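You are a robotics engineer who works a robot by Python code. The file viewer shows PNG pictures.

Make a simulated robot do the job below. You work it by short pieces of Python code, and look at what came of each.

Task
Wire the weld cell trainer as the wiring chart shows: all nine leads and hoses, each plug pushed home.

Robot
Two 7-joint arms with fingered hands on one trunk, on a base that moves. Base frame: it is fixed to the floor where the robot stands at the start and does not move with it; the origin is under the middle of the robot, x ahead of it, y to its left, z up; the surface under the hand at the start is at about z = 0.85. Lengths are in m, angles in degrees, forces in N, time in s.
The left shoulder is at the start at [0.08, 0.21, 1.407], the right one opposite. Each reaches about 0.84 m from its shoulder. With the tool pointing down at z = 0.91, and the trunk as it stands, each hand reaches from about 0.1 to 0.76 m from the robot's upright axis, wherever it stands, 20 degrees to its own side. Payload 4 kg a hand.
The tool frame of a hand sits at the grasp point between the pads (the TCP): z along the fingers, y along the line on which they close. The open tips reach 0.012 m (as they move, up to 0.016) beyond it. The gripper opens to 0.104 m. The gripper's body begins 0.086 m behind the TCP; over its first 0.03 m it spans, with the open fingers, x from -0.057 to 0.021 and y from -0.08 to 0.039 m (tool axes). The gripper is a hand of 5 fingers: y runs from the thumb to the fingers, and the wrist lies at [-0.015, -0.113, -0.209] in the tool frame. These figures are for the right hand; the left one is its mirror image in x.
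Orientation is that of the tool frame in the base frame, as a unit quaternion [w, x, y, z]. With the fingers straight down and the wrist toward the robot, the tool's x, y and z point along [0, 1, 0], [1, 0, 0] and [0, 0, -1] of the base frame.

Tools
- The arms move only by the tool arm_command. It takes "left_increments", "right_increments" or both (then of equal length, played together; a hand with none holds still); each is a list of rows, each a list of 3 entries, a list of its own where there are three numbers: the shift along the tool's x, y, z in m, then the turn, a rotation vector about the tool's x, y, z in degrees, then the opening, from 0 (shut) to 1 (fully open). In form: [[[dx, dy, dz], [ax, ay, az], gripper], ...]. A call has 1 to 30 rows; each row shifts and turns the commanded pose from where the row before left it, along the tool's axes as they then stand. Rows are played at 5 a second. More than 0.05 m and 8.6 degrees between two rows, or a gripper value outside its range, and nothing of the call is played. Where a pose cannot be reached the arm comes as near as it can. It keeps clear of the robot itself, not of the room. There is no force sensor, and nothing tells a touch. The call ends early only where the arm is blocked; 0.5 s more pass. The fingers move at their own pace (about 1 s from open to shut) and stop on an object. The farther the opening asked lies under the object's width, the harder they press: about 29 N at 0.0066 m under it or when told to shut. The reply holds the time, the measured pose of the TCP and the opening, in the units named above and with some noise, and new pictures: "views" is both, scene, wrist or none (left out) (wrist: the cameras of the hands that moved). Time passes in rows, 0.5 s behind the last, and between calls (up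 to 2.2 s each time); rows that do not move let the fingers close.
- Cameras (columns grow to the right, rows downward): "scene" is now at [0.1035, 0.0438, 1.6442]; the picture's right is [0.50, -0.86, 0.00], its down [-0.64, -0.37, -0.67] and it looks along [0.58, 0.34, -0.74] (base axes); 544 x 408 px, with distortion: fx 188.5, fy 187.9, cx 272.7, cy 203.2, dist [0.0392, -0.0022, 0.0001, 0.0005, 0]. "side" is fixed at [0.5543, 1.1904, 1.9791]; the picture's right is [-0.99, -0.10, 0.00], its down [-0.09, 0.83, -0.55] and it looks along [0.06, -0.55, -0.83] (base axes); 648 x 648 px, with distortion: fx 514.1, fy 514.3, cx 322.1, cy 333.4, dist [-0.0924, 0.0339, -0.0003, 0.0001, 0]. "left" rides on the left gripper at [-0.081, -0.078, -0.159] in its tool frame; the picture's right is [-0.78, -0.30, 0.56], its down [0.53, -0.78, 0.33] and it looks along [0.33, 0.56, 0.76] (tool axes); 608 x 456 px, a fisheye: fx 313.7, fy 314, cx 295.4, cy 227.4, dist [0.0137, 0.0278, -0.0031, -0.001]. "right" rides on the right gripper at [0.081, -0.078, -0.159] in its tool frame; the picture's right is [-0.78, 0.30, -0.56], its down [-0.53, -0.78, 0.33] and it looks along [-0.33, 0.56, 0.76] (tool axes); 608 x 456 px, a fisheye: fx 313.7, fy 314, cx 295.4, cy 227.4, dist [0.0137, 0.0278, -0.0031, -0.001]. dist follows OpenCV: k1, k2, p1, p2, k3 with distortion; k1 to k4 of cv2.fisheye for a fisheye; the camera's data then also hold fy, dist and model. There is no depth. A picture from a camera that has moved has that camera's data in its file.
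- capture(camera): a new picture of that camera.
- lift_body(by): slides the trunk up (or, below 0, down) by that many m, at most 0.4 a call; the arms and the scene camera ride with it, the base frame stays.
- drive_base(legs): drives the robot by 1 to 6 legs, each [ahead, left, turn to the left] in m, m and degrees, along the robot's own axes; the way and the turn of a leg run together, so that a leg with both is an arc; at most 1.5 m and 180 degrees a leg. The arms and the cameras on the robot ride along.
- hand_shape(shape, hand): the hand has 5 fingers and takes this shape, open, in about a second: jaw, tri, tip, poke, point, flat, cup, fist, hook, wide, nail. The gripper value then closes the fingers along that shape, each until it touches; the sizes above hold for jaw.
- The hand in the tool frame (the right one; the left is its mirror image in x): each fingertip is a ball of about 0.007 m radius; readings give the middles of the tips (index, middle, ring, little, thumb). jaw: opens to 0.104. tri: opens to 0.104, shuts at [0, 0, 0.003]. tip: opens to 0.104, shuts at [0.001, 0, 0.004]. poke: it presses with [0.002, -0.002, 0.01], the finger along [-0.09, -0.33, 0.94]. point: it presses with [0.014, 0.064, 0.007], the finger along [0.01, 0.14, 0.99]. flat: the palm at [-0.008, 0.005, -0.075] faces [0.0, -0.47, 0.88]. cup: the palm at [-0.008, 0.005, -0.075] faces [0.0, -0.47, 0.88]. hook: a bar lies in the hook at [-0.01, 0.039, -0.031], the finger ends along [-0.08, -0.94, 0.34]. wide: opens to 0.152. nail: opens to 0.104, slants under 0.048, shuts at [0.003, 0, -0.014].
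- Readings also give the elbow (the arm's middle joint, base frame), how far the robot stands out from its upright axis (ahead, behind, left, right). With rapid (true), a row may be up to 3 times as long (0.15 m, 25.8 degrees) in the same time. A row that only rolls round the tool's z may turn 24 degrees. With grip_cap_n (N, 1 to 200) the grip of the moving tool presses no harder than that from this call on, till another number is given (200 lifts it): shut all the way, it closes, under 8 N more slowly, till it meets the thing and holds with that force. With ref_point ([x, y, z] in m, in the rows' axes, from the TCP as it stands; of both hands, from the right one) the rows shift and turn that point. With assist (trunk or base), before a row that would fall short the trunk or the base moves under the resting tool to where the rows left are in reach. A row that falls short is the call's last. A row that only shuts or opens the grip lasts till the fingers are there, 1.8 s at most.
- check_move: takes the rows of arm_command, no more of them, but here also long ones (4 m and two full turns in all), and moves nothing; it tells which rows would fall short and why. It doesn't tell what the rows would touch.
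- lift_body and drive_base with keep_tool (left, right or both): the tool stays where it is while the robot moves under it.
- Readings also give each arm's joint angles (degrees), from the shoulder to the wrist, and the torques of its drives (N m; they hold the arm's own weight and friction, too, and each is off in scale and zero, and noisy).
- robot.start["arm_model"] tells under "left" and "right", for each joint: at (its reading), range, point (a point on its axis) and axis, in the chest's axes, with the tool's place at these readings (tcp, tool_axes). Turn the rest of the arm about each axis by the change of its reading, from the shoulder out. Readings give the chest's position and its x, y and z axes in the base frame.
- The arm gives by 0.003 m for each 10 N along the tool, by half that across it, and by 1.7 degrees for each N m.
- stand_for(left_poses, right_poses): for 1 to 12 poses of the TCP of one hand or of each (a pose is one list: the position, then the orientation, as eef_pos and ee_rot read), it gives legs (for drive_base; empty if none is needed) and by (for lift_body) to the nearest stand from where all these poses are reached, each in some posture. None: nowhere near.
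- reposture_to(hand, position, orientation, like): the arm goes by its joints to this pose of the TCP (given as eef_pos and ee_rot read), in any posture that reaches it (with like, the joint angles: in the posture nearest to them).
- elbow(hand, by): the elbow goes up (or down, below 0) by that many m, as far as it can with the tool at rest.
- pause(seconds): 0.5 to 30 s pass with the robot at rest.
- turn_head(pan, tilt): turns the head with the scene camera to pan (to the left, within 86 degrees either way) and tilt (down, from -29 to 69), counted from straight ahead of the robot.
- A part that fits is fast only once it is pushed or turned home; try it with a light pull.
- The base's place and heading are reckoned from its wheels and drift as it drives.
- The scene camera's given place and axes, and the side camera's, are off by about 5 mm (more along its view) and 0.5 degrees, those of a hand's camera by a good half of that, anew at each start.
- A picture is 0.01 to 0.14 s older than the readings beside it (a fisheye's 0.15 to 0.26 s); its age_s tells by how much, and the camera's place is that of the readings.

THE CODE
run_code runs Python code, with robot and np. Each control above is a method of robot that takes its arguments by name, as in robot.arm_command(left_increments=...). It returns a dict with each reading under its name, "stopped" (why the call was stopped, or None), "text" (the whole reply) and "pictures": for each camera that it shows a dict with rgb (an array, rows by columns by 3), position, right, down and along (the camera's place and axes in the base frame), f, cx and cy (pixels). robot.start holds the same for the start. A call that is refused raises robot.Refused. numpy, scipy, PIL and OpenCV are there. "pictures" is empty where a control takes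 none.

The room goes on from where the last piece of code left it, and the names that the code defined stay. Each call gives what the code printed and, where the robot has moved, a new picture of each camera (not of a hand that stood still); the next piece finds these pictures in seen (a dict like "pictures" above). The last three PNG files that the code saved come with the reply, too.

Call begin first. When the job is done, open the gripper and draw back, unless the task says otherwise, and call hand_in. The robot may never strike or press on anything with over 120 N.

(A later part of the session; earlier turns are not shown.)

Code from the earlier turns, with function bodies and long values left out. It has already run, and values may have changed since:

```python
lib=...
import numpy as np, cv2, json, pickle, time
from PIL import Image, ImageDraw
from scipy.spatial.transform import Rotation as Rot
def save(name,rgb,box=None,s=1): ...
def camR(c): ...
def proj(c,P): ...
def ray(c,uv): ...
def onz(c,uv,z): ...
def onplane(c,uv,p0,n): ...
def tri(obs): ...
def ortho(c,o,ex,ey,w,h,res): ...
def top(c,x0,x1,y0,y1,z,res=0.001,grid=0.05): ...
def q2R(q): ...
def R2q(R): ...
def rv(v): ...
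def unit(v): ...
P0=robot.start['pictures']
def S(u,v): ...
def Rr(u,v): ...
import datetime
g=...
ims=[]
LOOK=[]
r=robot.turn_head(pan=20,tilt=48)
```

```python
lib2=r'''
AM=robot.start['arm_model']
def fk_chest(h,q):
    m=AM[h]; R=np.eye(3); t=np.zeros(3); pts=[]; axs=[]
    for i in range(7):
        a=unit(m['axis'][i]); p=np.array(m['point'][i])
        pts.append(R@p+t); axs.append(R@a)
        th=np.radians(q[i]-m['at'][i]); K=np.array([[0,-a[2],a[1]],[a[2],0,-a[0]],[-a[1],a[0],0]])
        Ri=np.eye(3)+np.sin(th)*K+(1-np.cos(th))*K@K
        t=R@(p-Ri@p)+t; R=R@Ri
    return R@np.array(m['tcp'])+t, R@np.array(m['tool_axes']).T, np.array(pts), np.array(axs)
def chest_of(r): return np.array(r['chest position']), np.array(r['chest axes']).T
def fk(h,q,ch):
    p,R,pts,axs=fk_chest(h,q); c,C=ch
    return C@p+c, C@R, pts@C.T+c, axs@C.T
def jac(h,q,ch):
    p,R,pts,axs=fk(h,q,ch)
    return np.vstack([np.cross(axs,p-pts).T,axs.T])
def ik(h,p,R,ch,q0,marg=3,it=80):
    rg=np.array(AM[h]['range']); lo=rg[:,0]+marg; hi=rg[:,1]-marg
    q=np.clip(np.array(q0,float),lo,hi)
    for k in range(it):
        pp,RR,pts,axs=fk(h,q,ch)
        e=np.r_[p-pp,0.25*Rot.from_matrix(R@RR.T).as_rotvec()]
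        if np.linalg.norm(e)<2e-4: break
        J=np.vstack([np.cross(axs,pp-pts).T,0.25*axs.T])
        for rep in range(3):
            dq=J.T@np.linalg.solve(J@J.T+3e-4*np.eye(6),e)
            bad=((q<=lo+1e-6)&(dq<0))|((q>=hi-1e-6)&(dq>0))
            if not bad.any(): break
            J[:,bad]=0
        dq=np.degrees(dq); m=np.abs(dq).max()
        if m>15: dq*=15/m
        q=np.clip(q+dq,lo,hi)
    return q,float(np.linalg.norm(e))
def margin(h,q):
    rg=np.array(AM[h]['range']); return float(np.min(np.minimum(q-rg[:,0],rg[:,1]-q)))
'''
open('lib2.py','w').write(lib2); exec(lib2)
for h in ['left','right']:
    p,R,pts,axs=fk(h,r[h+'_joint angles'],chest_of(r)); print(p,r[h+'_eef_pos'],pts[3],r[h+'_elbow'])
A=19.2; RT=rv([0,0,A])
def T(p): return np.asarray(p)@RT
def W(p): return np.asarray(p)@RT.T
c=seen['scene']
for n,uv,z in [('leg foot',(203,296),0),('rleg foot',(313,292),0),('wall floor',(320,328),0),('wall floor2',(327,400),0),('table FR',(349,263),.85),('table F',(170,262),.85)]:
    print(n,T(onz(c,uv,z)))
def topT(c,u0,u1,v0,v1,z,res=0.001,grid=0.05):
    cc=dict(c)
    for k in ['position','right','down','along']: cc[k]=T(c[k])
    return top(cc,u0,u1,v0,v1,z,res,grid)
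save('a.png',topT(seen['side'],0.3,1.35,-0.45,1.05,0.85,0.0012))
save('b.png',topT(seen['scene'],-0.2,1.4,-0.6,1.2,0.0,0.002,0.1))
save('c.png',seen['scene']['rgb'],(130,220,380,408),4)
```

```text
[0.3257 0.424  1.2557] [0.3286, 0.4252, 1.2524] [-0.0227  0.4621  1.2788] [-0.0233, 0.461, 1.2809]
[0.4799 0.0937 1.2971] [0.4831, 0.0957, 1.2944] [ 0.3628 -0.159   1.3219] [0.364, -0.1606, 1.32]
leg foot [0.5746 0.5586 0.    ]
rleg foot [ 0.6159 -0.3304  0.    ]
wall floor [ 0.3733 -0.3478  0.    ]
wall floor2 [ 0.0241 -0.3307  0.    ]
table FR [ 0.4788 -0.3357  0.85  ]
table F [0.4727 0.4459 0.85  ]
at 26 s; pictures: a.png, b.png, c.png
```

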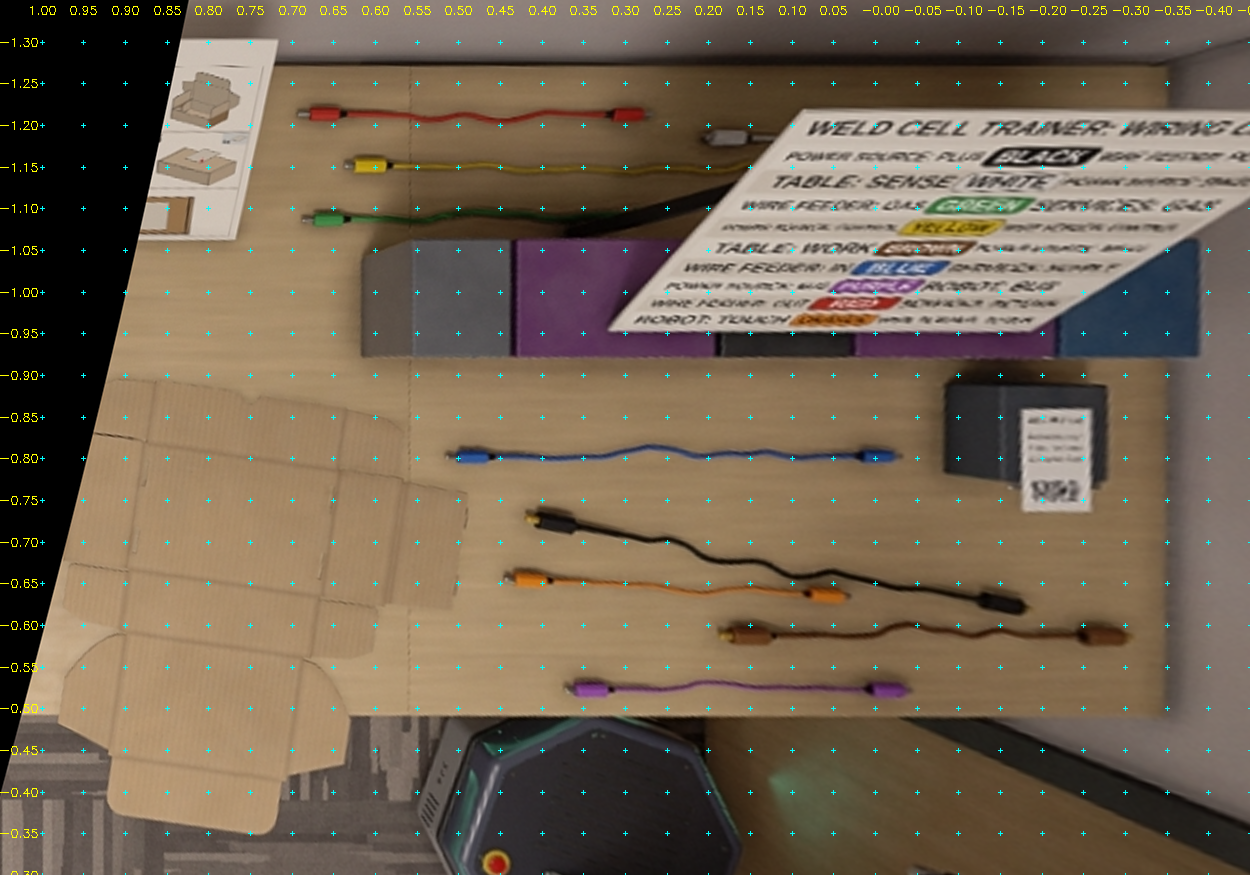

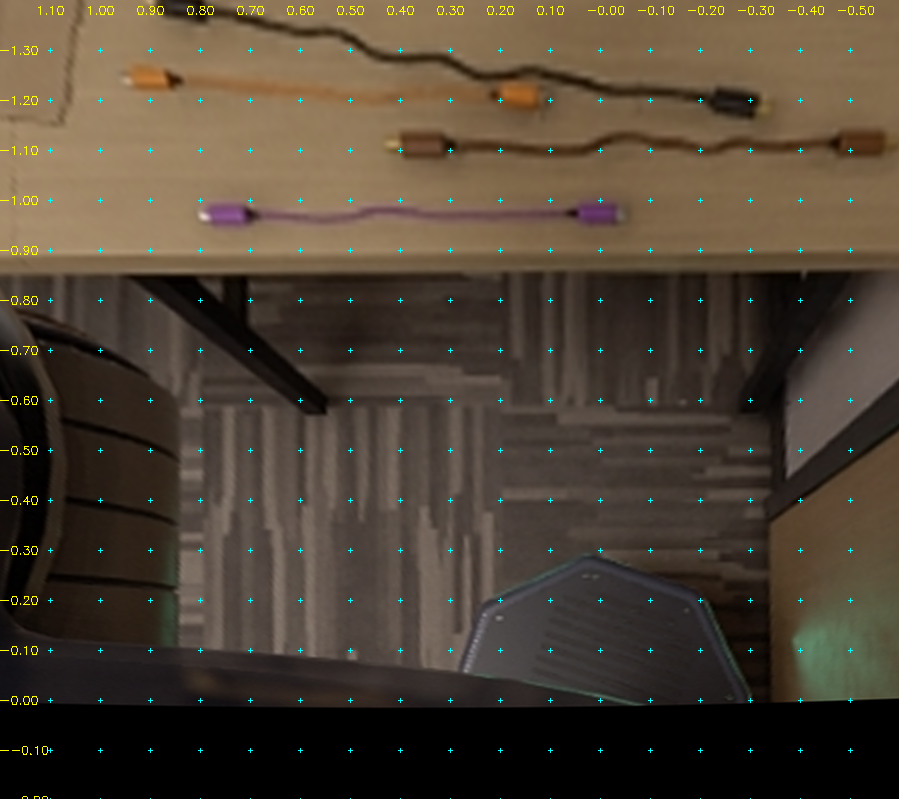

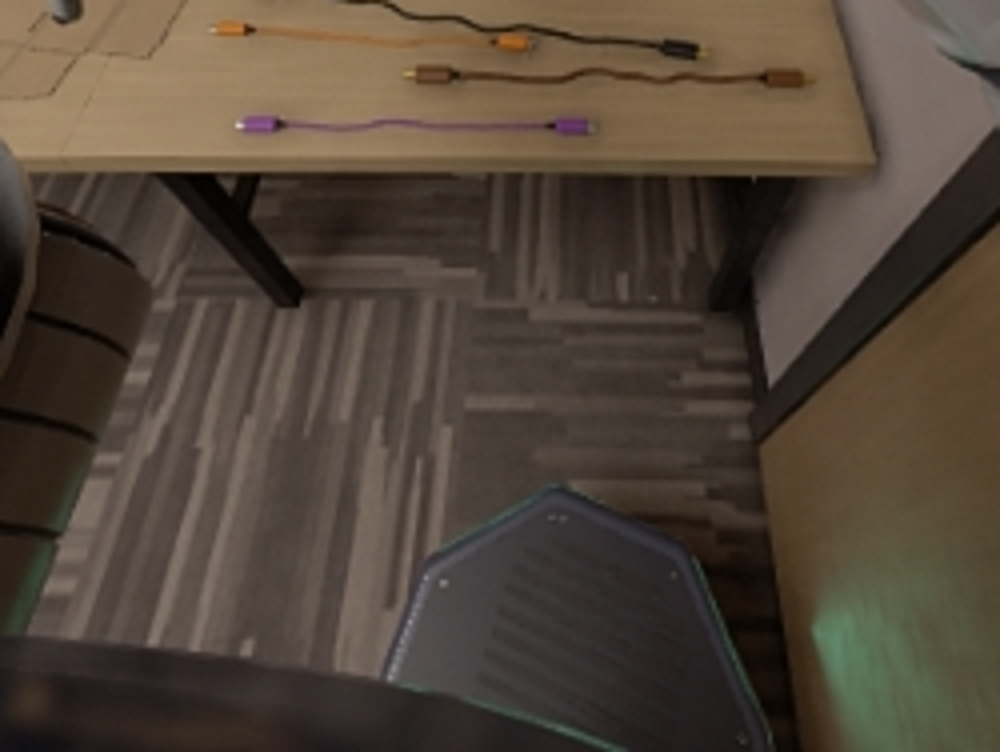

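```python
print('bench leg',T(onz(seen['side'],(635,388),0)),'bench top',T(onz(seen['side'],(640,275),0.75)),T(onz(seen['side'],(603,240),0.75)))
print('column',T(onz(seen['side'],(503,350),0.25)),T(onz(seen['side'],(536,353),0.25)))
d=W([0.10,0.2,0])
r=robot.drive_base(legs=[[float(d[0]),float(d[1]),0],[0,0,19.0]])
print(r['text'])
```

```text
bench leg [-0.6695  0.2731  0.    ] bench top [-0.3142  0.1686  0.75  ] [-0.2746  0.0039  0.75  ]
column [-0.0297  0.075   0.25  ] [-0.1548  0.1192  0.25  ]
time_s: 29.5
left_eef_pos: [0.1929, 0.7403, 1.2538]
left_ee_rot: [0.001, 0.573, 0.82, -0.002]
left_grip_width: 0.1035
left_shape: jaw
left_fingertips: [[-0.0058, 0.0583, 0.0031], [0.0112, 0.059, 0.0038], [0.0278, 0.0601, 0.0004], [0.0428, 0.0571, -0.0191], [0.0006, -0.0587, 0.0025]]
left_joint angles: [-71.7, -66.6, 121.5, 118.8, 81.0, -90.8, 0.7]
left_joint torques: [0.25, -9.66, 4.09, -0.19, 0.06, 0.82, -0.05]
left_elbow: [-0.1508, 0.652, 1.2753]
right_eef_pos: [0.4507, 0.4826, 1.2948]
right_ee_rot: [0.001, 0.573, 0.819, -0.002]
right_grip_width: 0.0987
right_shape: tip
right_fingertips: [[0.0003, 0.0581, 0.0021], [-0.0088, -0.0044, -0.0469], [-0.0249, -0.0069, -0.056], [-0.0354, -0.0078, -0.0614], [0.0005, -0.059, 0.0023]]
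right_joint angles: [-13.3, 75.9, -50.1, 83.9, 26.0, -115.4, 62.5]
right_joint torques: [0.11, 17.78, 4.08, 4.21, -0.78, 0.42, 0.09]
right_elbow: [0.4281, 0.2044, 1.3176]
trunk travel left (down, up): [-0.782, 0.058]
robot x, y, heading: [0.0291, 0.2246, 20.0]
stands out: [0.552, 0.27, 0.529, 0.285]
chest position: [0.032, 0.2298, 1.4059]
chest axes: [[0.9391, 0.3437, -0.0026], [-0.3437, 0.9391, -0.0016], [0.0019, 0.0024, 1.0]]
head pan, tilt: [20.0, 48.0]
at 29 s; pictures: scene, right, left, side
```

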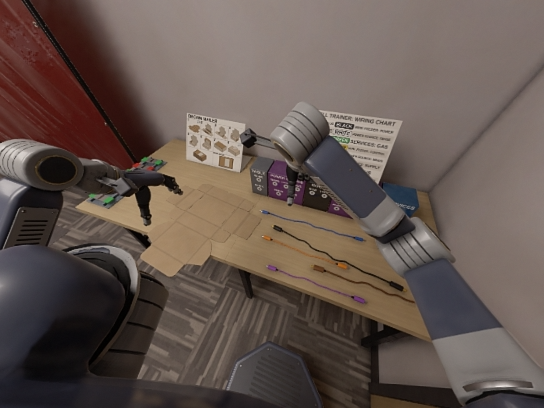

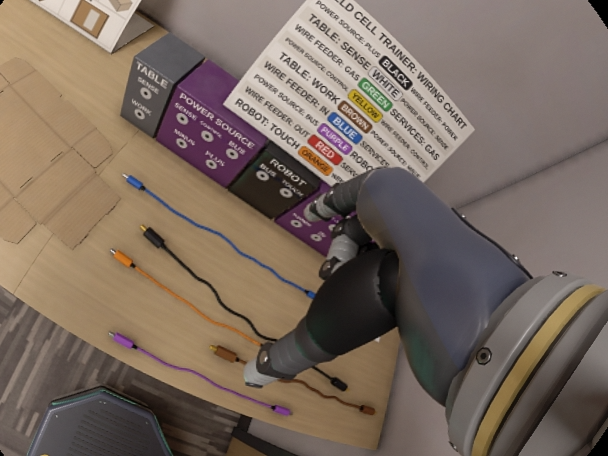

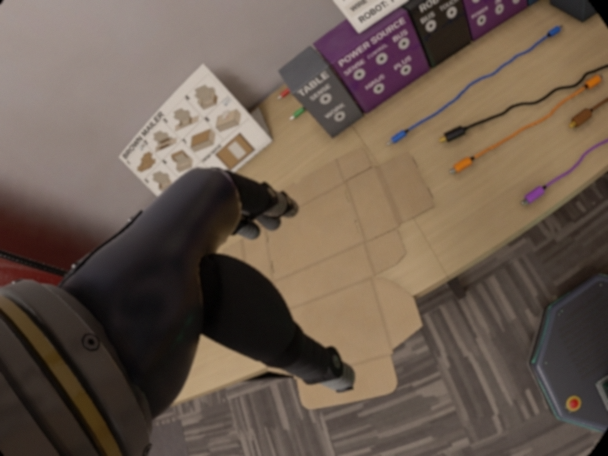

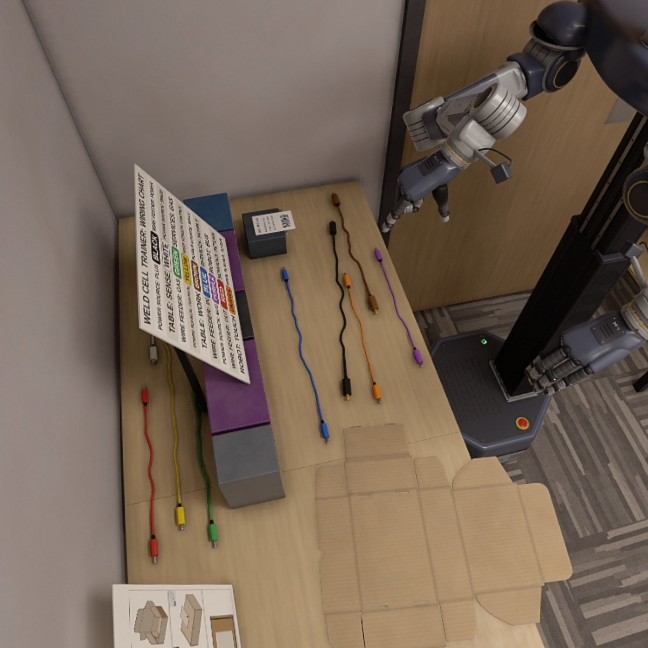

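```python
lib3=r'''
class G: pass
if 'g' not in globals() or not hasattr(g,'RT'):
    g=G(); g.RT=rv([0,0,19.2]); g.t=np.zeros(3); g.st=None; g.cmd={}; g.grip={'left':1.0,'right':1.0}; g.log=[]
def T(p): return (np.asarray(p,float)-g.t)@g.RT
def W(p): return np.asarray(p,float)@g.RT.T+g.t
def camT(c):
    cc=dict(c); cc['position']=T(c['position'])
    for k in ['right','down','along']: cc[k]=np.asarray(c[k])@g.RT
    return cc
def upd(r):
    if 'right_eef_pos' in r: g.st=r
    if r.get('stopped'): print('STOPPED:',r['stopped'])
    return r
def pose(h,r=None):
    r=r or g.st
    return T(r[h+'_eef_pos']), g.RT.T@q2R(r[h+'_ee_rot'])
def chest(r=None):
    r=r or g.st
    c,C=chest_of(r); return T(c),g.RT.T@C
def basepose():
    x,y,hd=g.st['robot x, y, heading']; p=T([x,y,0]); return np.array([p[0],p[1],hd-np.degrees(np.arctan2(g.RT[1,0],g.RT[0,0]))])
def joints(h): return np.array(g.st[h+'_joint angles'])
def sync(h): g.cmd[h]=pose(h)
def RA(h,yaw,tilt,roll=0):
    # plug points along yaw (deg from +u); tilt>0: hand leans back from the plug tip; camera on the tip side
    d=np.array([np.cos(np.radians(yaw)),np.sin(np.radians(yaw)),0]); Z=np.array([0,0,1.]); t=np.radians(tilt)
    x=np.cos(t)*d+np.sin(t)*Z; z=np.sin(t)*d-np.cos(t)*Z
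    if h=='left': x=-x
    R=np.array([x,np.cross(z,x),z]).T
    return rv(d*roll)@R
def rows_to(p0,R0,p1,R1,grip,step=0.03,ast=7.0,nmin=1):
    dr=Rot.from_matrix(R0.T@R1).as_rotvec(); ang=np.degrees(np.linalg.norm(dr))
    n=max(nmin,int(np.ceil(np.linalg.norm(p1-p0)/step-1e-9)),int(np.ceil(ang/ast-1e-9)))
    rows=[];R=R0
    for i in range(n):
        rows.append([[float(x) for x in R.T@(p1-p0)/n],[float(x) for x in np.degrees(dr)/n],float(grip)])
        R=R@Rot.from_rotvec(dr/n).as_matrix()
    return rows
def apply_rows(p,R,rows):
    for d,a,_ in rows:
        p=p+R@np.array(d); R=R@rv(a)
    return p,R
def perr(h):
    p,R=pose(h); pc,Rc=g.cmd[h]
    return (p-pc)*1000, np.degrees(Rot.from_matrix(R@Rc.T).as_rotvec())
def info(h):
    p,R=pose(h); e,a=perr(h)
    print(h,'p',p,'err mm',e.round(1),'deg',a.round(1),'w',g.st[h+'_grip_width'],'q',joints(h).round(0),'elb',T(g.st[h+'_elbow']).round(2))
def play(h,rows,**kw):
    for i in range(0,len(rows),30):
        ch=rows[i:i+30]
        r=upd(robot.arm_command(**{h+'_increments':ch},**kw))
        g.cmd[h]=apply_rows(*g.cmd[h],ch); g.grip[h]=ch[-1][2]
        if r.get('stopped'):
            print(r['text'][:400]); sync(h); raise RuntimeError('stopped')
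    return r
def path_rows(h,wps,grip=None,step=0.03,ast=7.0):
    p0,R0=g.cmd[h]; rows=[]; grip=g.grip[h] if grip is None else grip
    for p,R in wps:
        p=p0 if p is None else np.array(p,float); R=R0 if R is None else R
        rows+=rows_to(p0,R0,p,R,grip,step,ast); p0,R0=p,R
    return rows
def go(h,p=None,R=None,grip=None,step=0.03,ast=7.0,v=True,**kw):
    r=play(h,path_rows(h,[(p,R)],grip,step,ast),**kw)
    if v: info(h)
    return r
def path(h,wps,grip=None,step=0.03,ast=7.0,v=True,**kw):
    r=play(h,path_rows(h,wps,grip,step,ast),**kw)
    if v: info(h)
    return r
def chk(h,wps):
    rows=path_rows(h,wps,None,0.3,45)
    r=robot.check_move(**{h+'_increments':rows}); print(r['text'][:700]); return r
def cap(name):
    r=upd(robot.capture(camera=name)); c=camT(r['pictures'][name]); c['raw']={k:v for k,v in r['pictures'][name].items() if k!='rgb'}
    c['st']={k:v for k,v in g.st.items() if k not in('pictures','text')}
    return c
def sols(h,p,R,ch,n=20,seed=0):
    rs=np.random.RandomState(seed); rg=np.array(AM[h]['range']); out=[]
    for i in range(n):
        q0=rg[:,0]+(rg[:,1]-rg[:,0])*(0.1+0.8*rs.rand(7))
        q,e=ik(h,np.array(p,float),R,ch,q0)
        if e<1e-3: out.append((margin(h,q),q,fk(h,q,ch)[2][3]))
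    out.sort(key=lambda o:-o[0]); return out
def mkchest(u,v,yaw,z=1.407): return np.array([u,v,z]),rv([0,0,yaw])
'''
open('lib3.py','w').write(lib3)
if 'g' in globals(): del g
exec(lib3)
upd(r); sync('left'); sync('right')
print(basepose(),chest()[0])
info('left');info('right')
for ch in [mkchest(.25,.2,0,1.3),mkchest(.25,.2,0,1.15),mkchest(.25,.4,0,1.2)]:
  print('chest',ch[0])
  for v in [-0.17,0.1,0.35,0.55]:
    s=sols('right',[0.89,v,0.91],RA('right',0,45),ch,12)
    print(v,len(s),[(round(m),q.round(0),e.round(2)) for m,q,e in s[:2]])
```

```text
[0.1013 0.2025 0.8   ] [0.1058 0.2065 1.4059]
left p [0.4256 0.6357 1.2538] err mm [0. 0. 0.] deg [0. 0. 0.] w 0.1035 q [-72. -67. 122. 119.  81. -91.   1.] elb [0.07 0.67 1.28]
right p [0.5843 0.3075 1.2948] err mm [0. 0. 0.] deg [0. 0. 0.] w 0.0987 q [ -13.   76.  -50.   84.   26. -115.   62.] elb [0.47 0.05 1.32]
chest [0.25 0.2  1.3 ]
-0.17 8 [(65, array([-15.,  28.,  35.,  67., -52., -45., 105.]), array([0.44, 0.03, 1.03])), (64, array([ -9.,  26.,  24.,  67., -49., -48., 108.]), array([0.44, 0.01, 1.02]))]
0.1 9 [(48, array([-52.,  44.,  53.,  50.,  91.,  61., -41.]), array([0.44, 0.15, 1.08])), (44, array([-57.,  64., 103.,  50.,  36.,  42., -29.]), array([0.46, 0.23, 1.17]))]
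0.35 0 []
0.55 0 []
chest [0.25 0.2  1.15]
-0.17 7 [(48, array([-11.,  36.,  25.,  84., -42., -67.,  88.]), array([0.48, 0.03, 0.9 ])), (47, array([ -9.,  35.,  22.,  84., -41., -68.,  89.]), array([0.48, 0.02, 0.89]))]
0.1 9 [(44, array([-55.,  52.,  50.,  68.,  96.,  71., -64.]), array([0.45, 0.19, 0.96])), (42, array([-54.,  51.,  46.,  68., -81., -73., 116.]), array([0.45, 0.18, 0.95]))]
0.35 0 []
0.55 0 []
chest [0.25 0.4  1.2 ]
-0.17 8 [(59, array([ 29.,  41.,   3.,  61., -18., -49.,  78.]), array([0.49, 0.1 , 0.96])), (59, array([ 21.,  43.,  20.,  61., -23., -47.,  70.]), array([0.51, 0.13, 0.97]))]
0.1 8 [(50, array([-23.,  32.,  28.,  80., -51., -65., 101.]), array([0.45, 0.25, 0.94])), (50, array([-22.,  31.,  27.,  80., -51., -65., 102.]), array([0.45, 0.25, 0.93]))]
0.35 9 [(43, array([-63.,  78., 104.,  56.,  33.,  49., -36.]), array([0.45, 0.46, 1.14])), (42, array([-58.,  54.,  56.,  56., -94., -69., 130.]), array([0.44, 0.4 , 1.02]))]
0.55 0 []
at 29 s; pictures: none, as the robot has not moved
```

```python
r=chk('right',[([0.62,0.05,1.15],RA('right',45,30)),([0.68,-0.02,1.05],RA('right',0,50))])
print(r.keys())
```

```text
every row is in reach
right fingertips at the last pose, as now bent (base frame): [[0.669, 0.152, 1.048], [0.607, 0.196, 1.073], [0.59, 0.193, 1.066], [0.579, 0.19, 1.062], [0.63, 0.262, 1.048]]
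dict_keys(['stopped', 'text', 'every row is in reach', 'right fingertips at the last pose, as now bent (base frame)', 'pictures'])
at 29 s; pictures: scene, side
```

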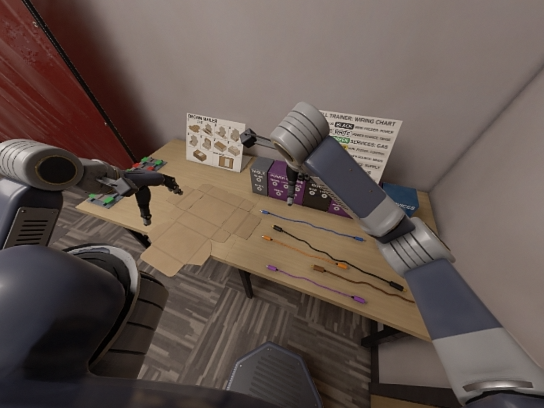

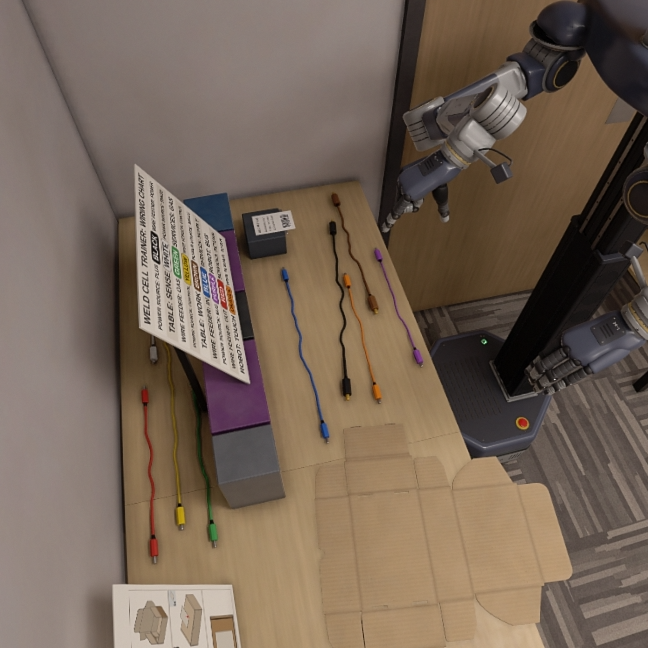

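```python
V=[]
go('right',[0.62,0.05,1.15],RA('right',45,30),grip=0.3); V.append(cap('right'))
go('right',[0.68,-0.02,1.05],RA('right',0,50)); V.append(cap('right'))
r=robot.turn_head(pan=0,tilt=45); upd(r)
save('a.png',V[0]['rgb'],None,2); save('b.png',V[1]['rgb'],None,2)
print(g.st['text'])
```

```text
right p [0.6213 0.0497 1.1504] err mm [ 1.3 -0.3  0.4] deg [ 0.2 -0.  -0.1] w 0.029 q [ 41.  27. -60. 115.  -3. -90.  81.] elb [ 0.27 -0.1   1.13]
right p [ 0.6802 -0.0194  1.051 ] err mm [0.2 0.6 1. ] deg [-0.1 -0.   0.4] w 0.029 q [ 30.  19. -59.  87. -41. -80. 140.] elb [ 0.25 -0.06  1.12]
time_s: 35.3
left_eef_pos: [0.1925, 0.7394, 1.252]
left_ee_rot: [0.002, 0.573, 0.82, -0.002]
left_grip_width: 0.1035
left_shape: jaw
left_fingertips: [[-0.0058, 0.0583, 0.0031], [0.0112, 0.059, 0.0038], [0.0278, 0.0601, 0.0004], [0.0428, 0.0571, -0.0191], [0.0006, -0.0587, 0.0025]]
left_joint angles: [-71.6, -66.5, 121.4, 118.6, 81.0, -90.7, 0.5]
left_joint torques: [-0.26, -9.62, 3.76, -0.24, -0.03, 0.93, 0.0]
left_elbow: [-0.1512, 0.6546, 1.2787]
right_eef_pos: [0.6476, 0.2039, 1.0496]
right_ee_rot: [-0.07, 0.893, 0.154, 0.416]
right_grip_width: 0.029
right_shape: tip
right_fingertips: [[0.0006, 0.0216, 0.0041], [-0.0088, -0.0044, -0.0469], [-0.0249, -0.0069, -0.056], [-0.0354, -0.0078, -0.0614], [0.0003, -0.0233, 0.0029]]
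right_joint angles: [29.8, 19.3, -58.9, 86.7, -40.6, -80.4, 139.5]
right_joint torques: [0.0, 8.92, 1.68, 8.02, -1.29, 0.34, 0.08]
right_elbow: [0.2584, 0.027, 1.1213]
trunk travel left (down, up): [-0.782, 0.058]
robot x, y, heading: [0.0291, 0.2246, 20.0]
stands out: [0.589, 0.27, 0.528, 0.336]
chest position: [0.0312, 0.2286, 1.4079]
chest axes: [[0.9392, 0.3435, -0.0015], [-0.3435, 0.9392, -0.001], [0.0011, 0.0014, 1.0]]
head pan, tilt: [0.1, 45.1]
at 35 s; pictures: scene, right, side, a.png, b.png
```

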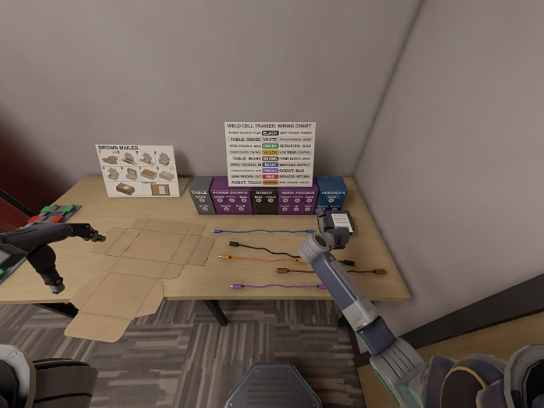

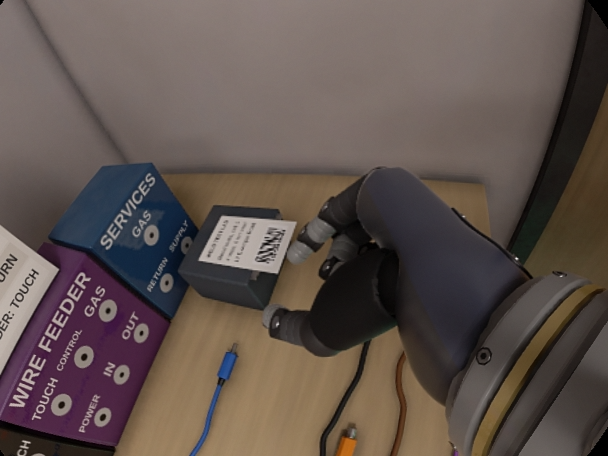

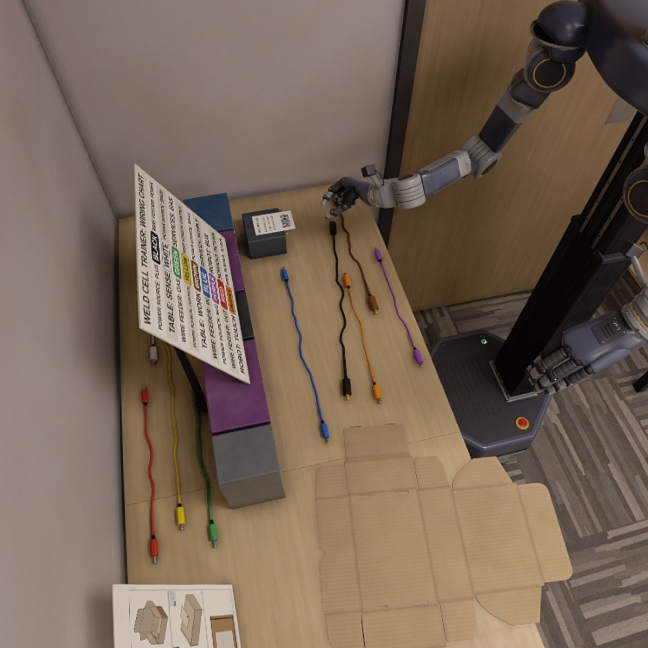

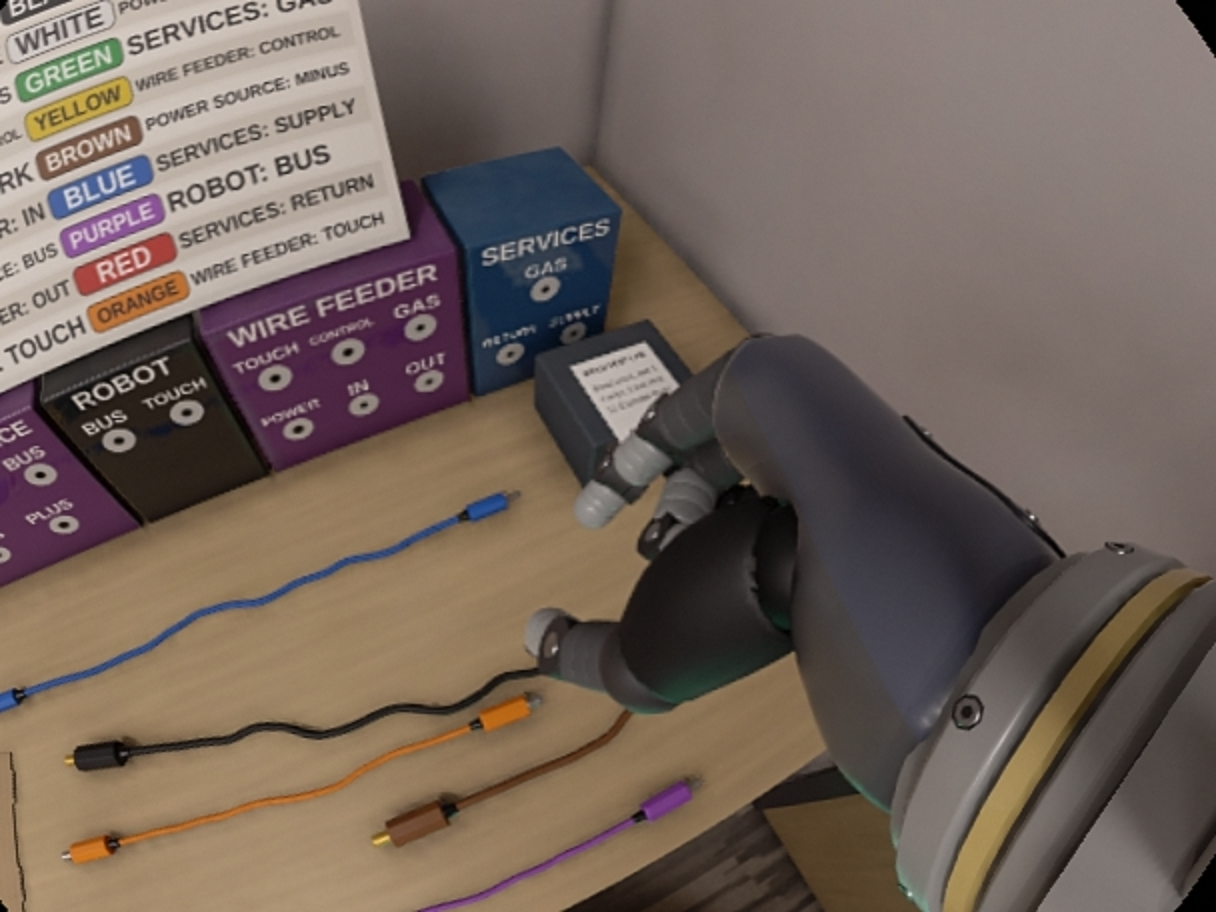

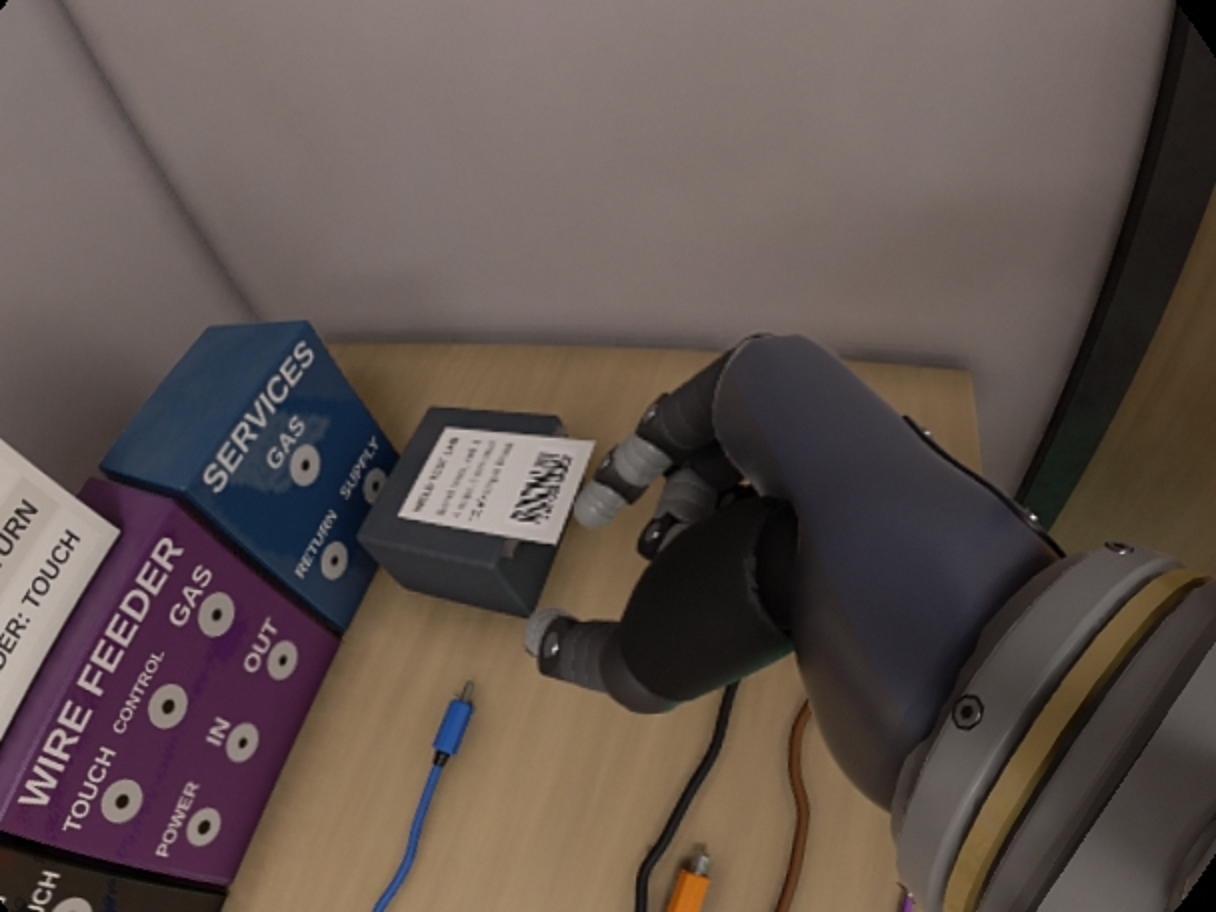

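```python
def H2(u,v): return (u/2-0.25,v/2-0.25)
for n,a,b in [('WF touch',(274,378),(121,801)),('WF ctl',(347,352),(168,706)),('WF gas',(420,328),(216,614)),('WF pow',(297,429),(203,827)),('WF in',(363,404),(241,743)),('WF out',(428,381),(282,660)),('S gas',(544,289),(304,465)),('S ret',(510,354),(334,560)),('chart BR',(410,238),(119,532)),('S top FR',(621,210),(306,321)),('S top BR',(559,148),(210,326)),('S top BL',(422,179),(100,468)),('prn BL',(535,357),(358,535)),('prn BR',(650,321),(430,408)),('lab BL',(568,366),(399,514))]:
    print(n,tri([(V[0],H2(*a)),(V[1],H2(*b))]))
for p,yaw,tilt in [([0.74,-0.08,1.02],15,70),([0.72,0.05,1.0],35,70),([0.72,0.2,1.0],40,65),([0.70,0.3,1.05],55,65)]:
    r=chk('right',[(p,RA('right',yaw,tilt))])
```

```text
WF touch (array([0.931 , 0.1463, 0.9648]), [1.3, 1.8])
WF ctl (array([0.9328, 0.0831, 0.9631]), [1.4, 1.9])
WF gas (array([0.9246, 0.0209, 0.9705]), [1.5, 2.0])
WF pow (array([0.9348, 0.1472, 0.8919]), [1.1, 1.5])
WF in (array([0.9332, 0.0834, 0.8945]), [0.9, 1.2])
WF out (array([0.9367, 0.0194, 0.8908]), [1.2, 1.6])
S gas (array([ 0.9173, -0.087 ,  0.9779]), [1.5, 2.0])
S ret (array([ 0.9201, -0.0567,  0.9085]), [1.3, 1.7])
chart BR (array([0.949 , 0.014 , 1.0417]), [1.3, 1.7])
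S top FR (array([ 0.9168, -0.1518,  1.0426]), [1.4, 1.8])
S top BR (array([ 1.0271, -0.1508,  1.0434]), [2.1, 2.5])
S top BL (array([ 1.0358, -0.0219,  1.0371]), [1.6, 2.1])
prn BL (array([ 0.8785, -0.0631,  0.9426]), [2.1, 2.8])
prn BR (array([ 0.8805, -0.1747,  0.9405]), [0.5, 0.6])
lab BL (array([ 0.8596, -0.0849,  0.9397]), [2.2, 2.9])
every row is in reach
right fingertips at the last pose, as now bent (base frame): [[0.74, 0.153, 1.018], [0.683, 0.146, 1.027], [0.67, 0.14, 1.015], [0.661, 0.136, 1.006], [0.713, 0.19, 1.018]]
every row is in reach
right fingertips at the last pose, as now bent (base frame): [[0.683, 0.275, 0.998], [0.632, 0.249, 1.007], [0.621, 0.24, 0.995], [0.615, 0.233, 0.987], [0.645, 0.302, 0.998]]
every row is in reach
right fingertips at the last pose, as now bent (base frame): [[0.634, 0.419, 0.998], [0.586, 0.389, 1.011], [0.576, 0.378, 1.001], [0.57, 0.37, 0.993], [0.594, 0.441, 0.999]]
every row is in reach
right fingertips at the last pose, as now bent (base frame): [[0.584, 0.512, 1.048], [0.545, 0.471, 1.062], [0.538, 0.457, 1.051], [0.534, 0.448, 1.043], [0.539, 0.524, 1.049]]
at 35 s; pictures: scene, side
```

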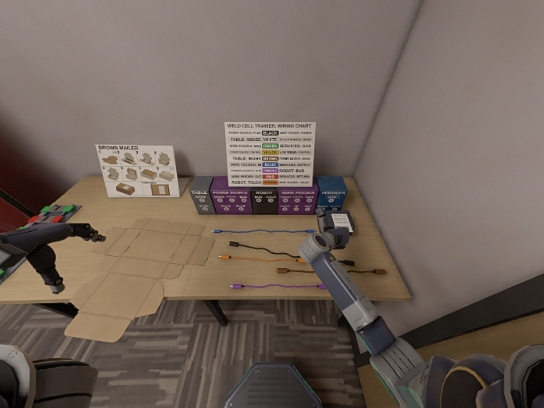

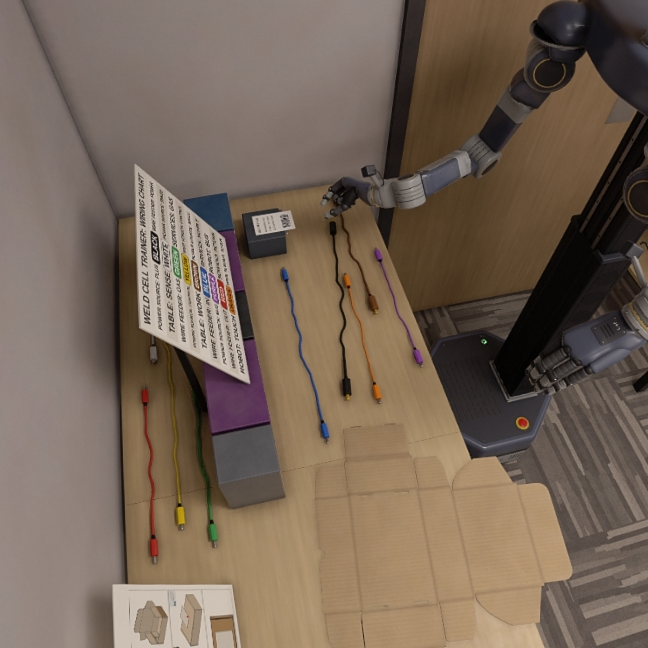

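```python
for p,yaw,tilt in [([0.74,-0.08,1.03],15,70),([0.76,0.02,1.0],20,60),([0.72,0.05,1.0],35,70),([0.72,0.2,1.0],40,65),([0.70,0.3,1.05],55,65)]:
    go('right',p,RA('right',yaw,tilt)); upd(robot.pause(seconds=0.5)); V.append(cap('right'))
save('a.png',V[2]['rgb'],None,2);save('b.png',V[4]['rgb'],None,2);save('c.png',V[6]['rgb'],None,2)
```

```text
right p [ 0.7405 -0.0791  1.0289] err mm [ 0.5  0.9 -1.1] deg [0.3 0.1 0.1] w 0.029 q [ 50.  16. -60.  73. -60. -32. 159.] elb [ 0.22 -0.07  1.11]
right p [0.7614 0.0219 0.9994] err mm [ 1.4  1.9 -0.6] deg [-0.   0.   0.1] w 0.029 q [ 30.  25. -62.  66. -46. -47. 154.] elb [ 0.28 -0.08  1.13]
right p [0.7197 0.051  0.9994] err mm [-0.3  1.  -0.6] deg [-0.   0.4  0.1] w 0.029 q [ 49.  10. -65.  72. -70. -18. 163.] elb [ 0.2  -0.05  1.11]
right p [0.7179 0.2016 1.0002] err mm [-2.1  1.6  0.2] deg [-0.  -0.1 -0.3] w 0.029 q [ 16.  23. -67.  66. -54. -43. 163.] elb [ 0.29 -0.05  1.13]
right p [0.6979 0.3008 1.0501] err mm [-2.1  0.8  0.1] deg [ 0.1  0.2 -0.1] w 0.029 q [  9.  29. -68.  71. -39. -40. 150.] elb [ 0.32 -0.05  1.14]
at 45 s; pictures: scene, right, side, a.png, b.png, c.png
```

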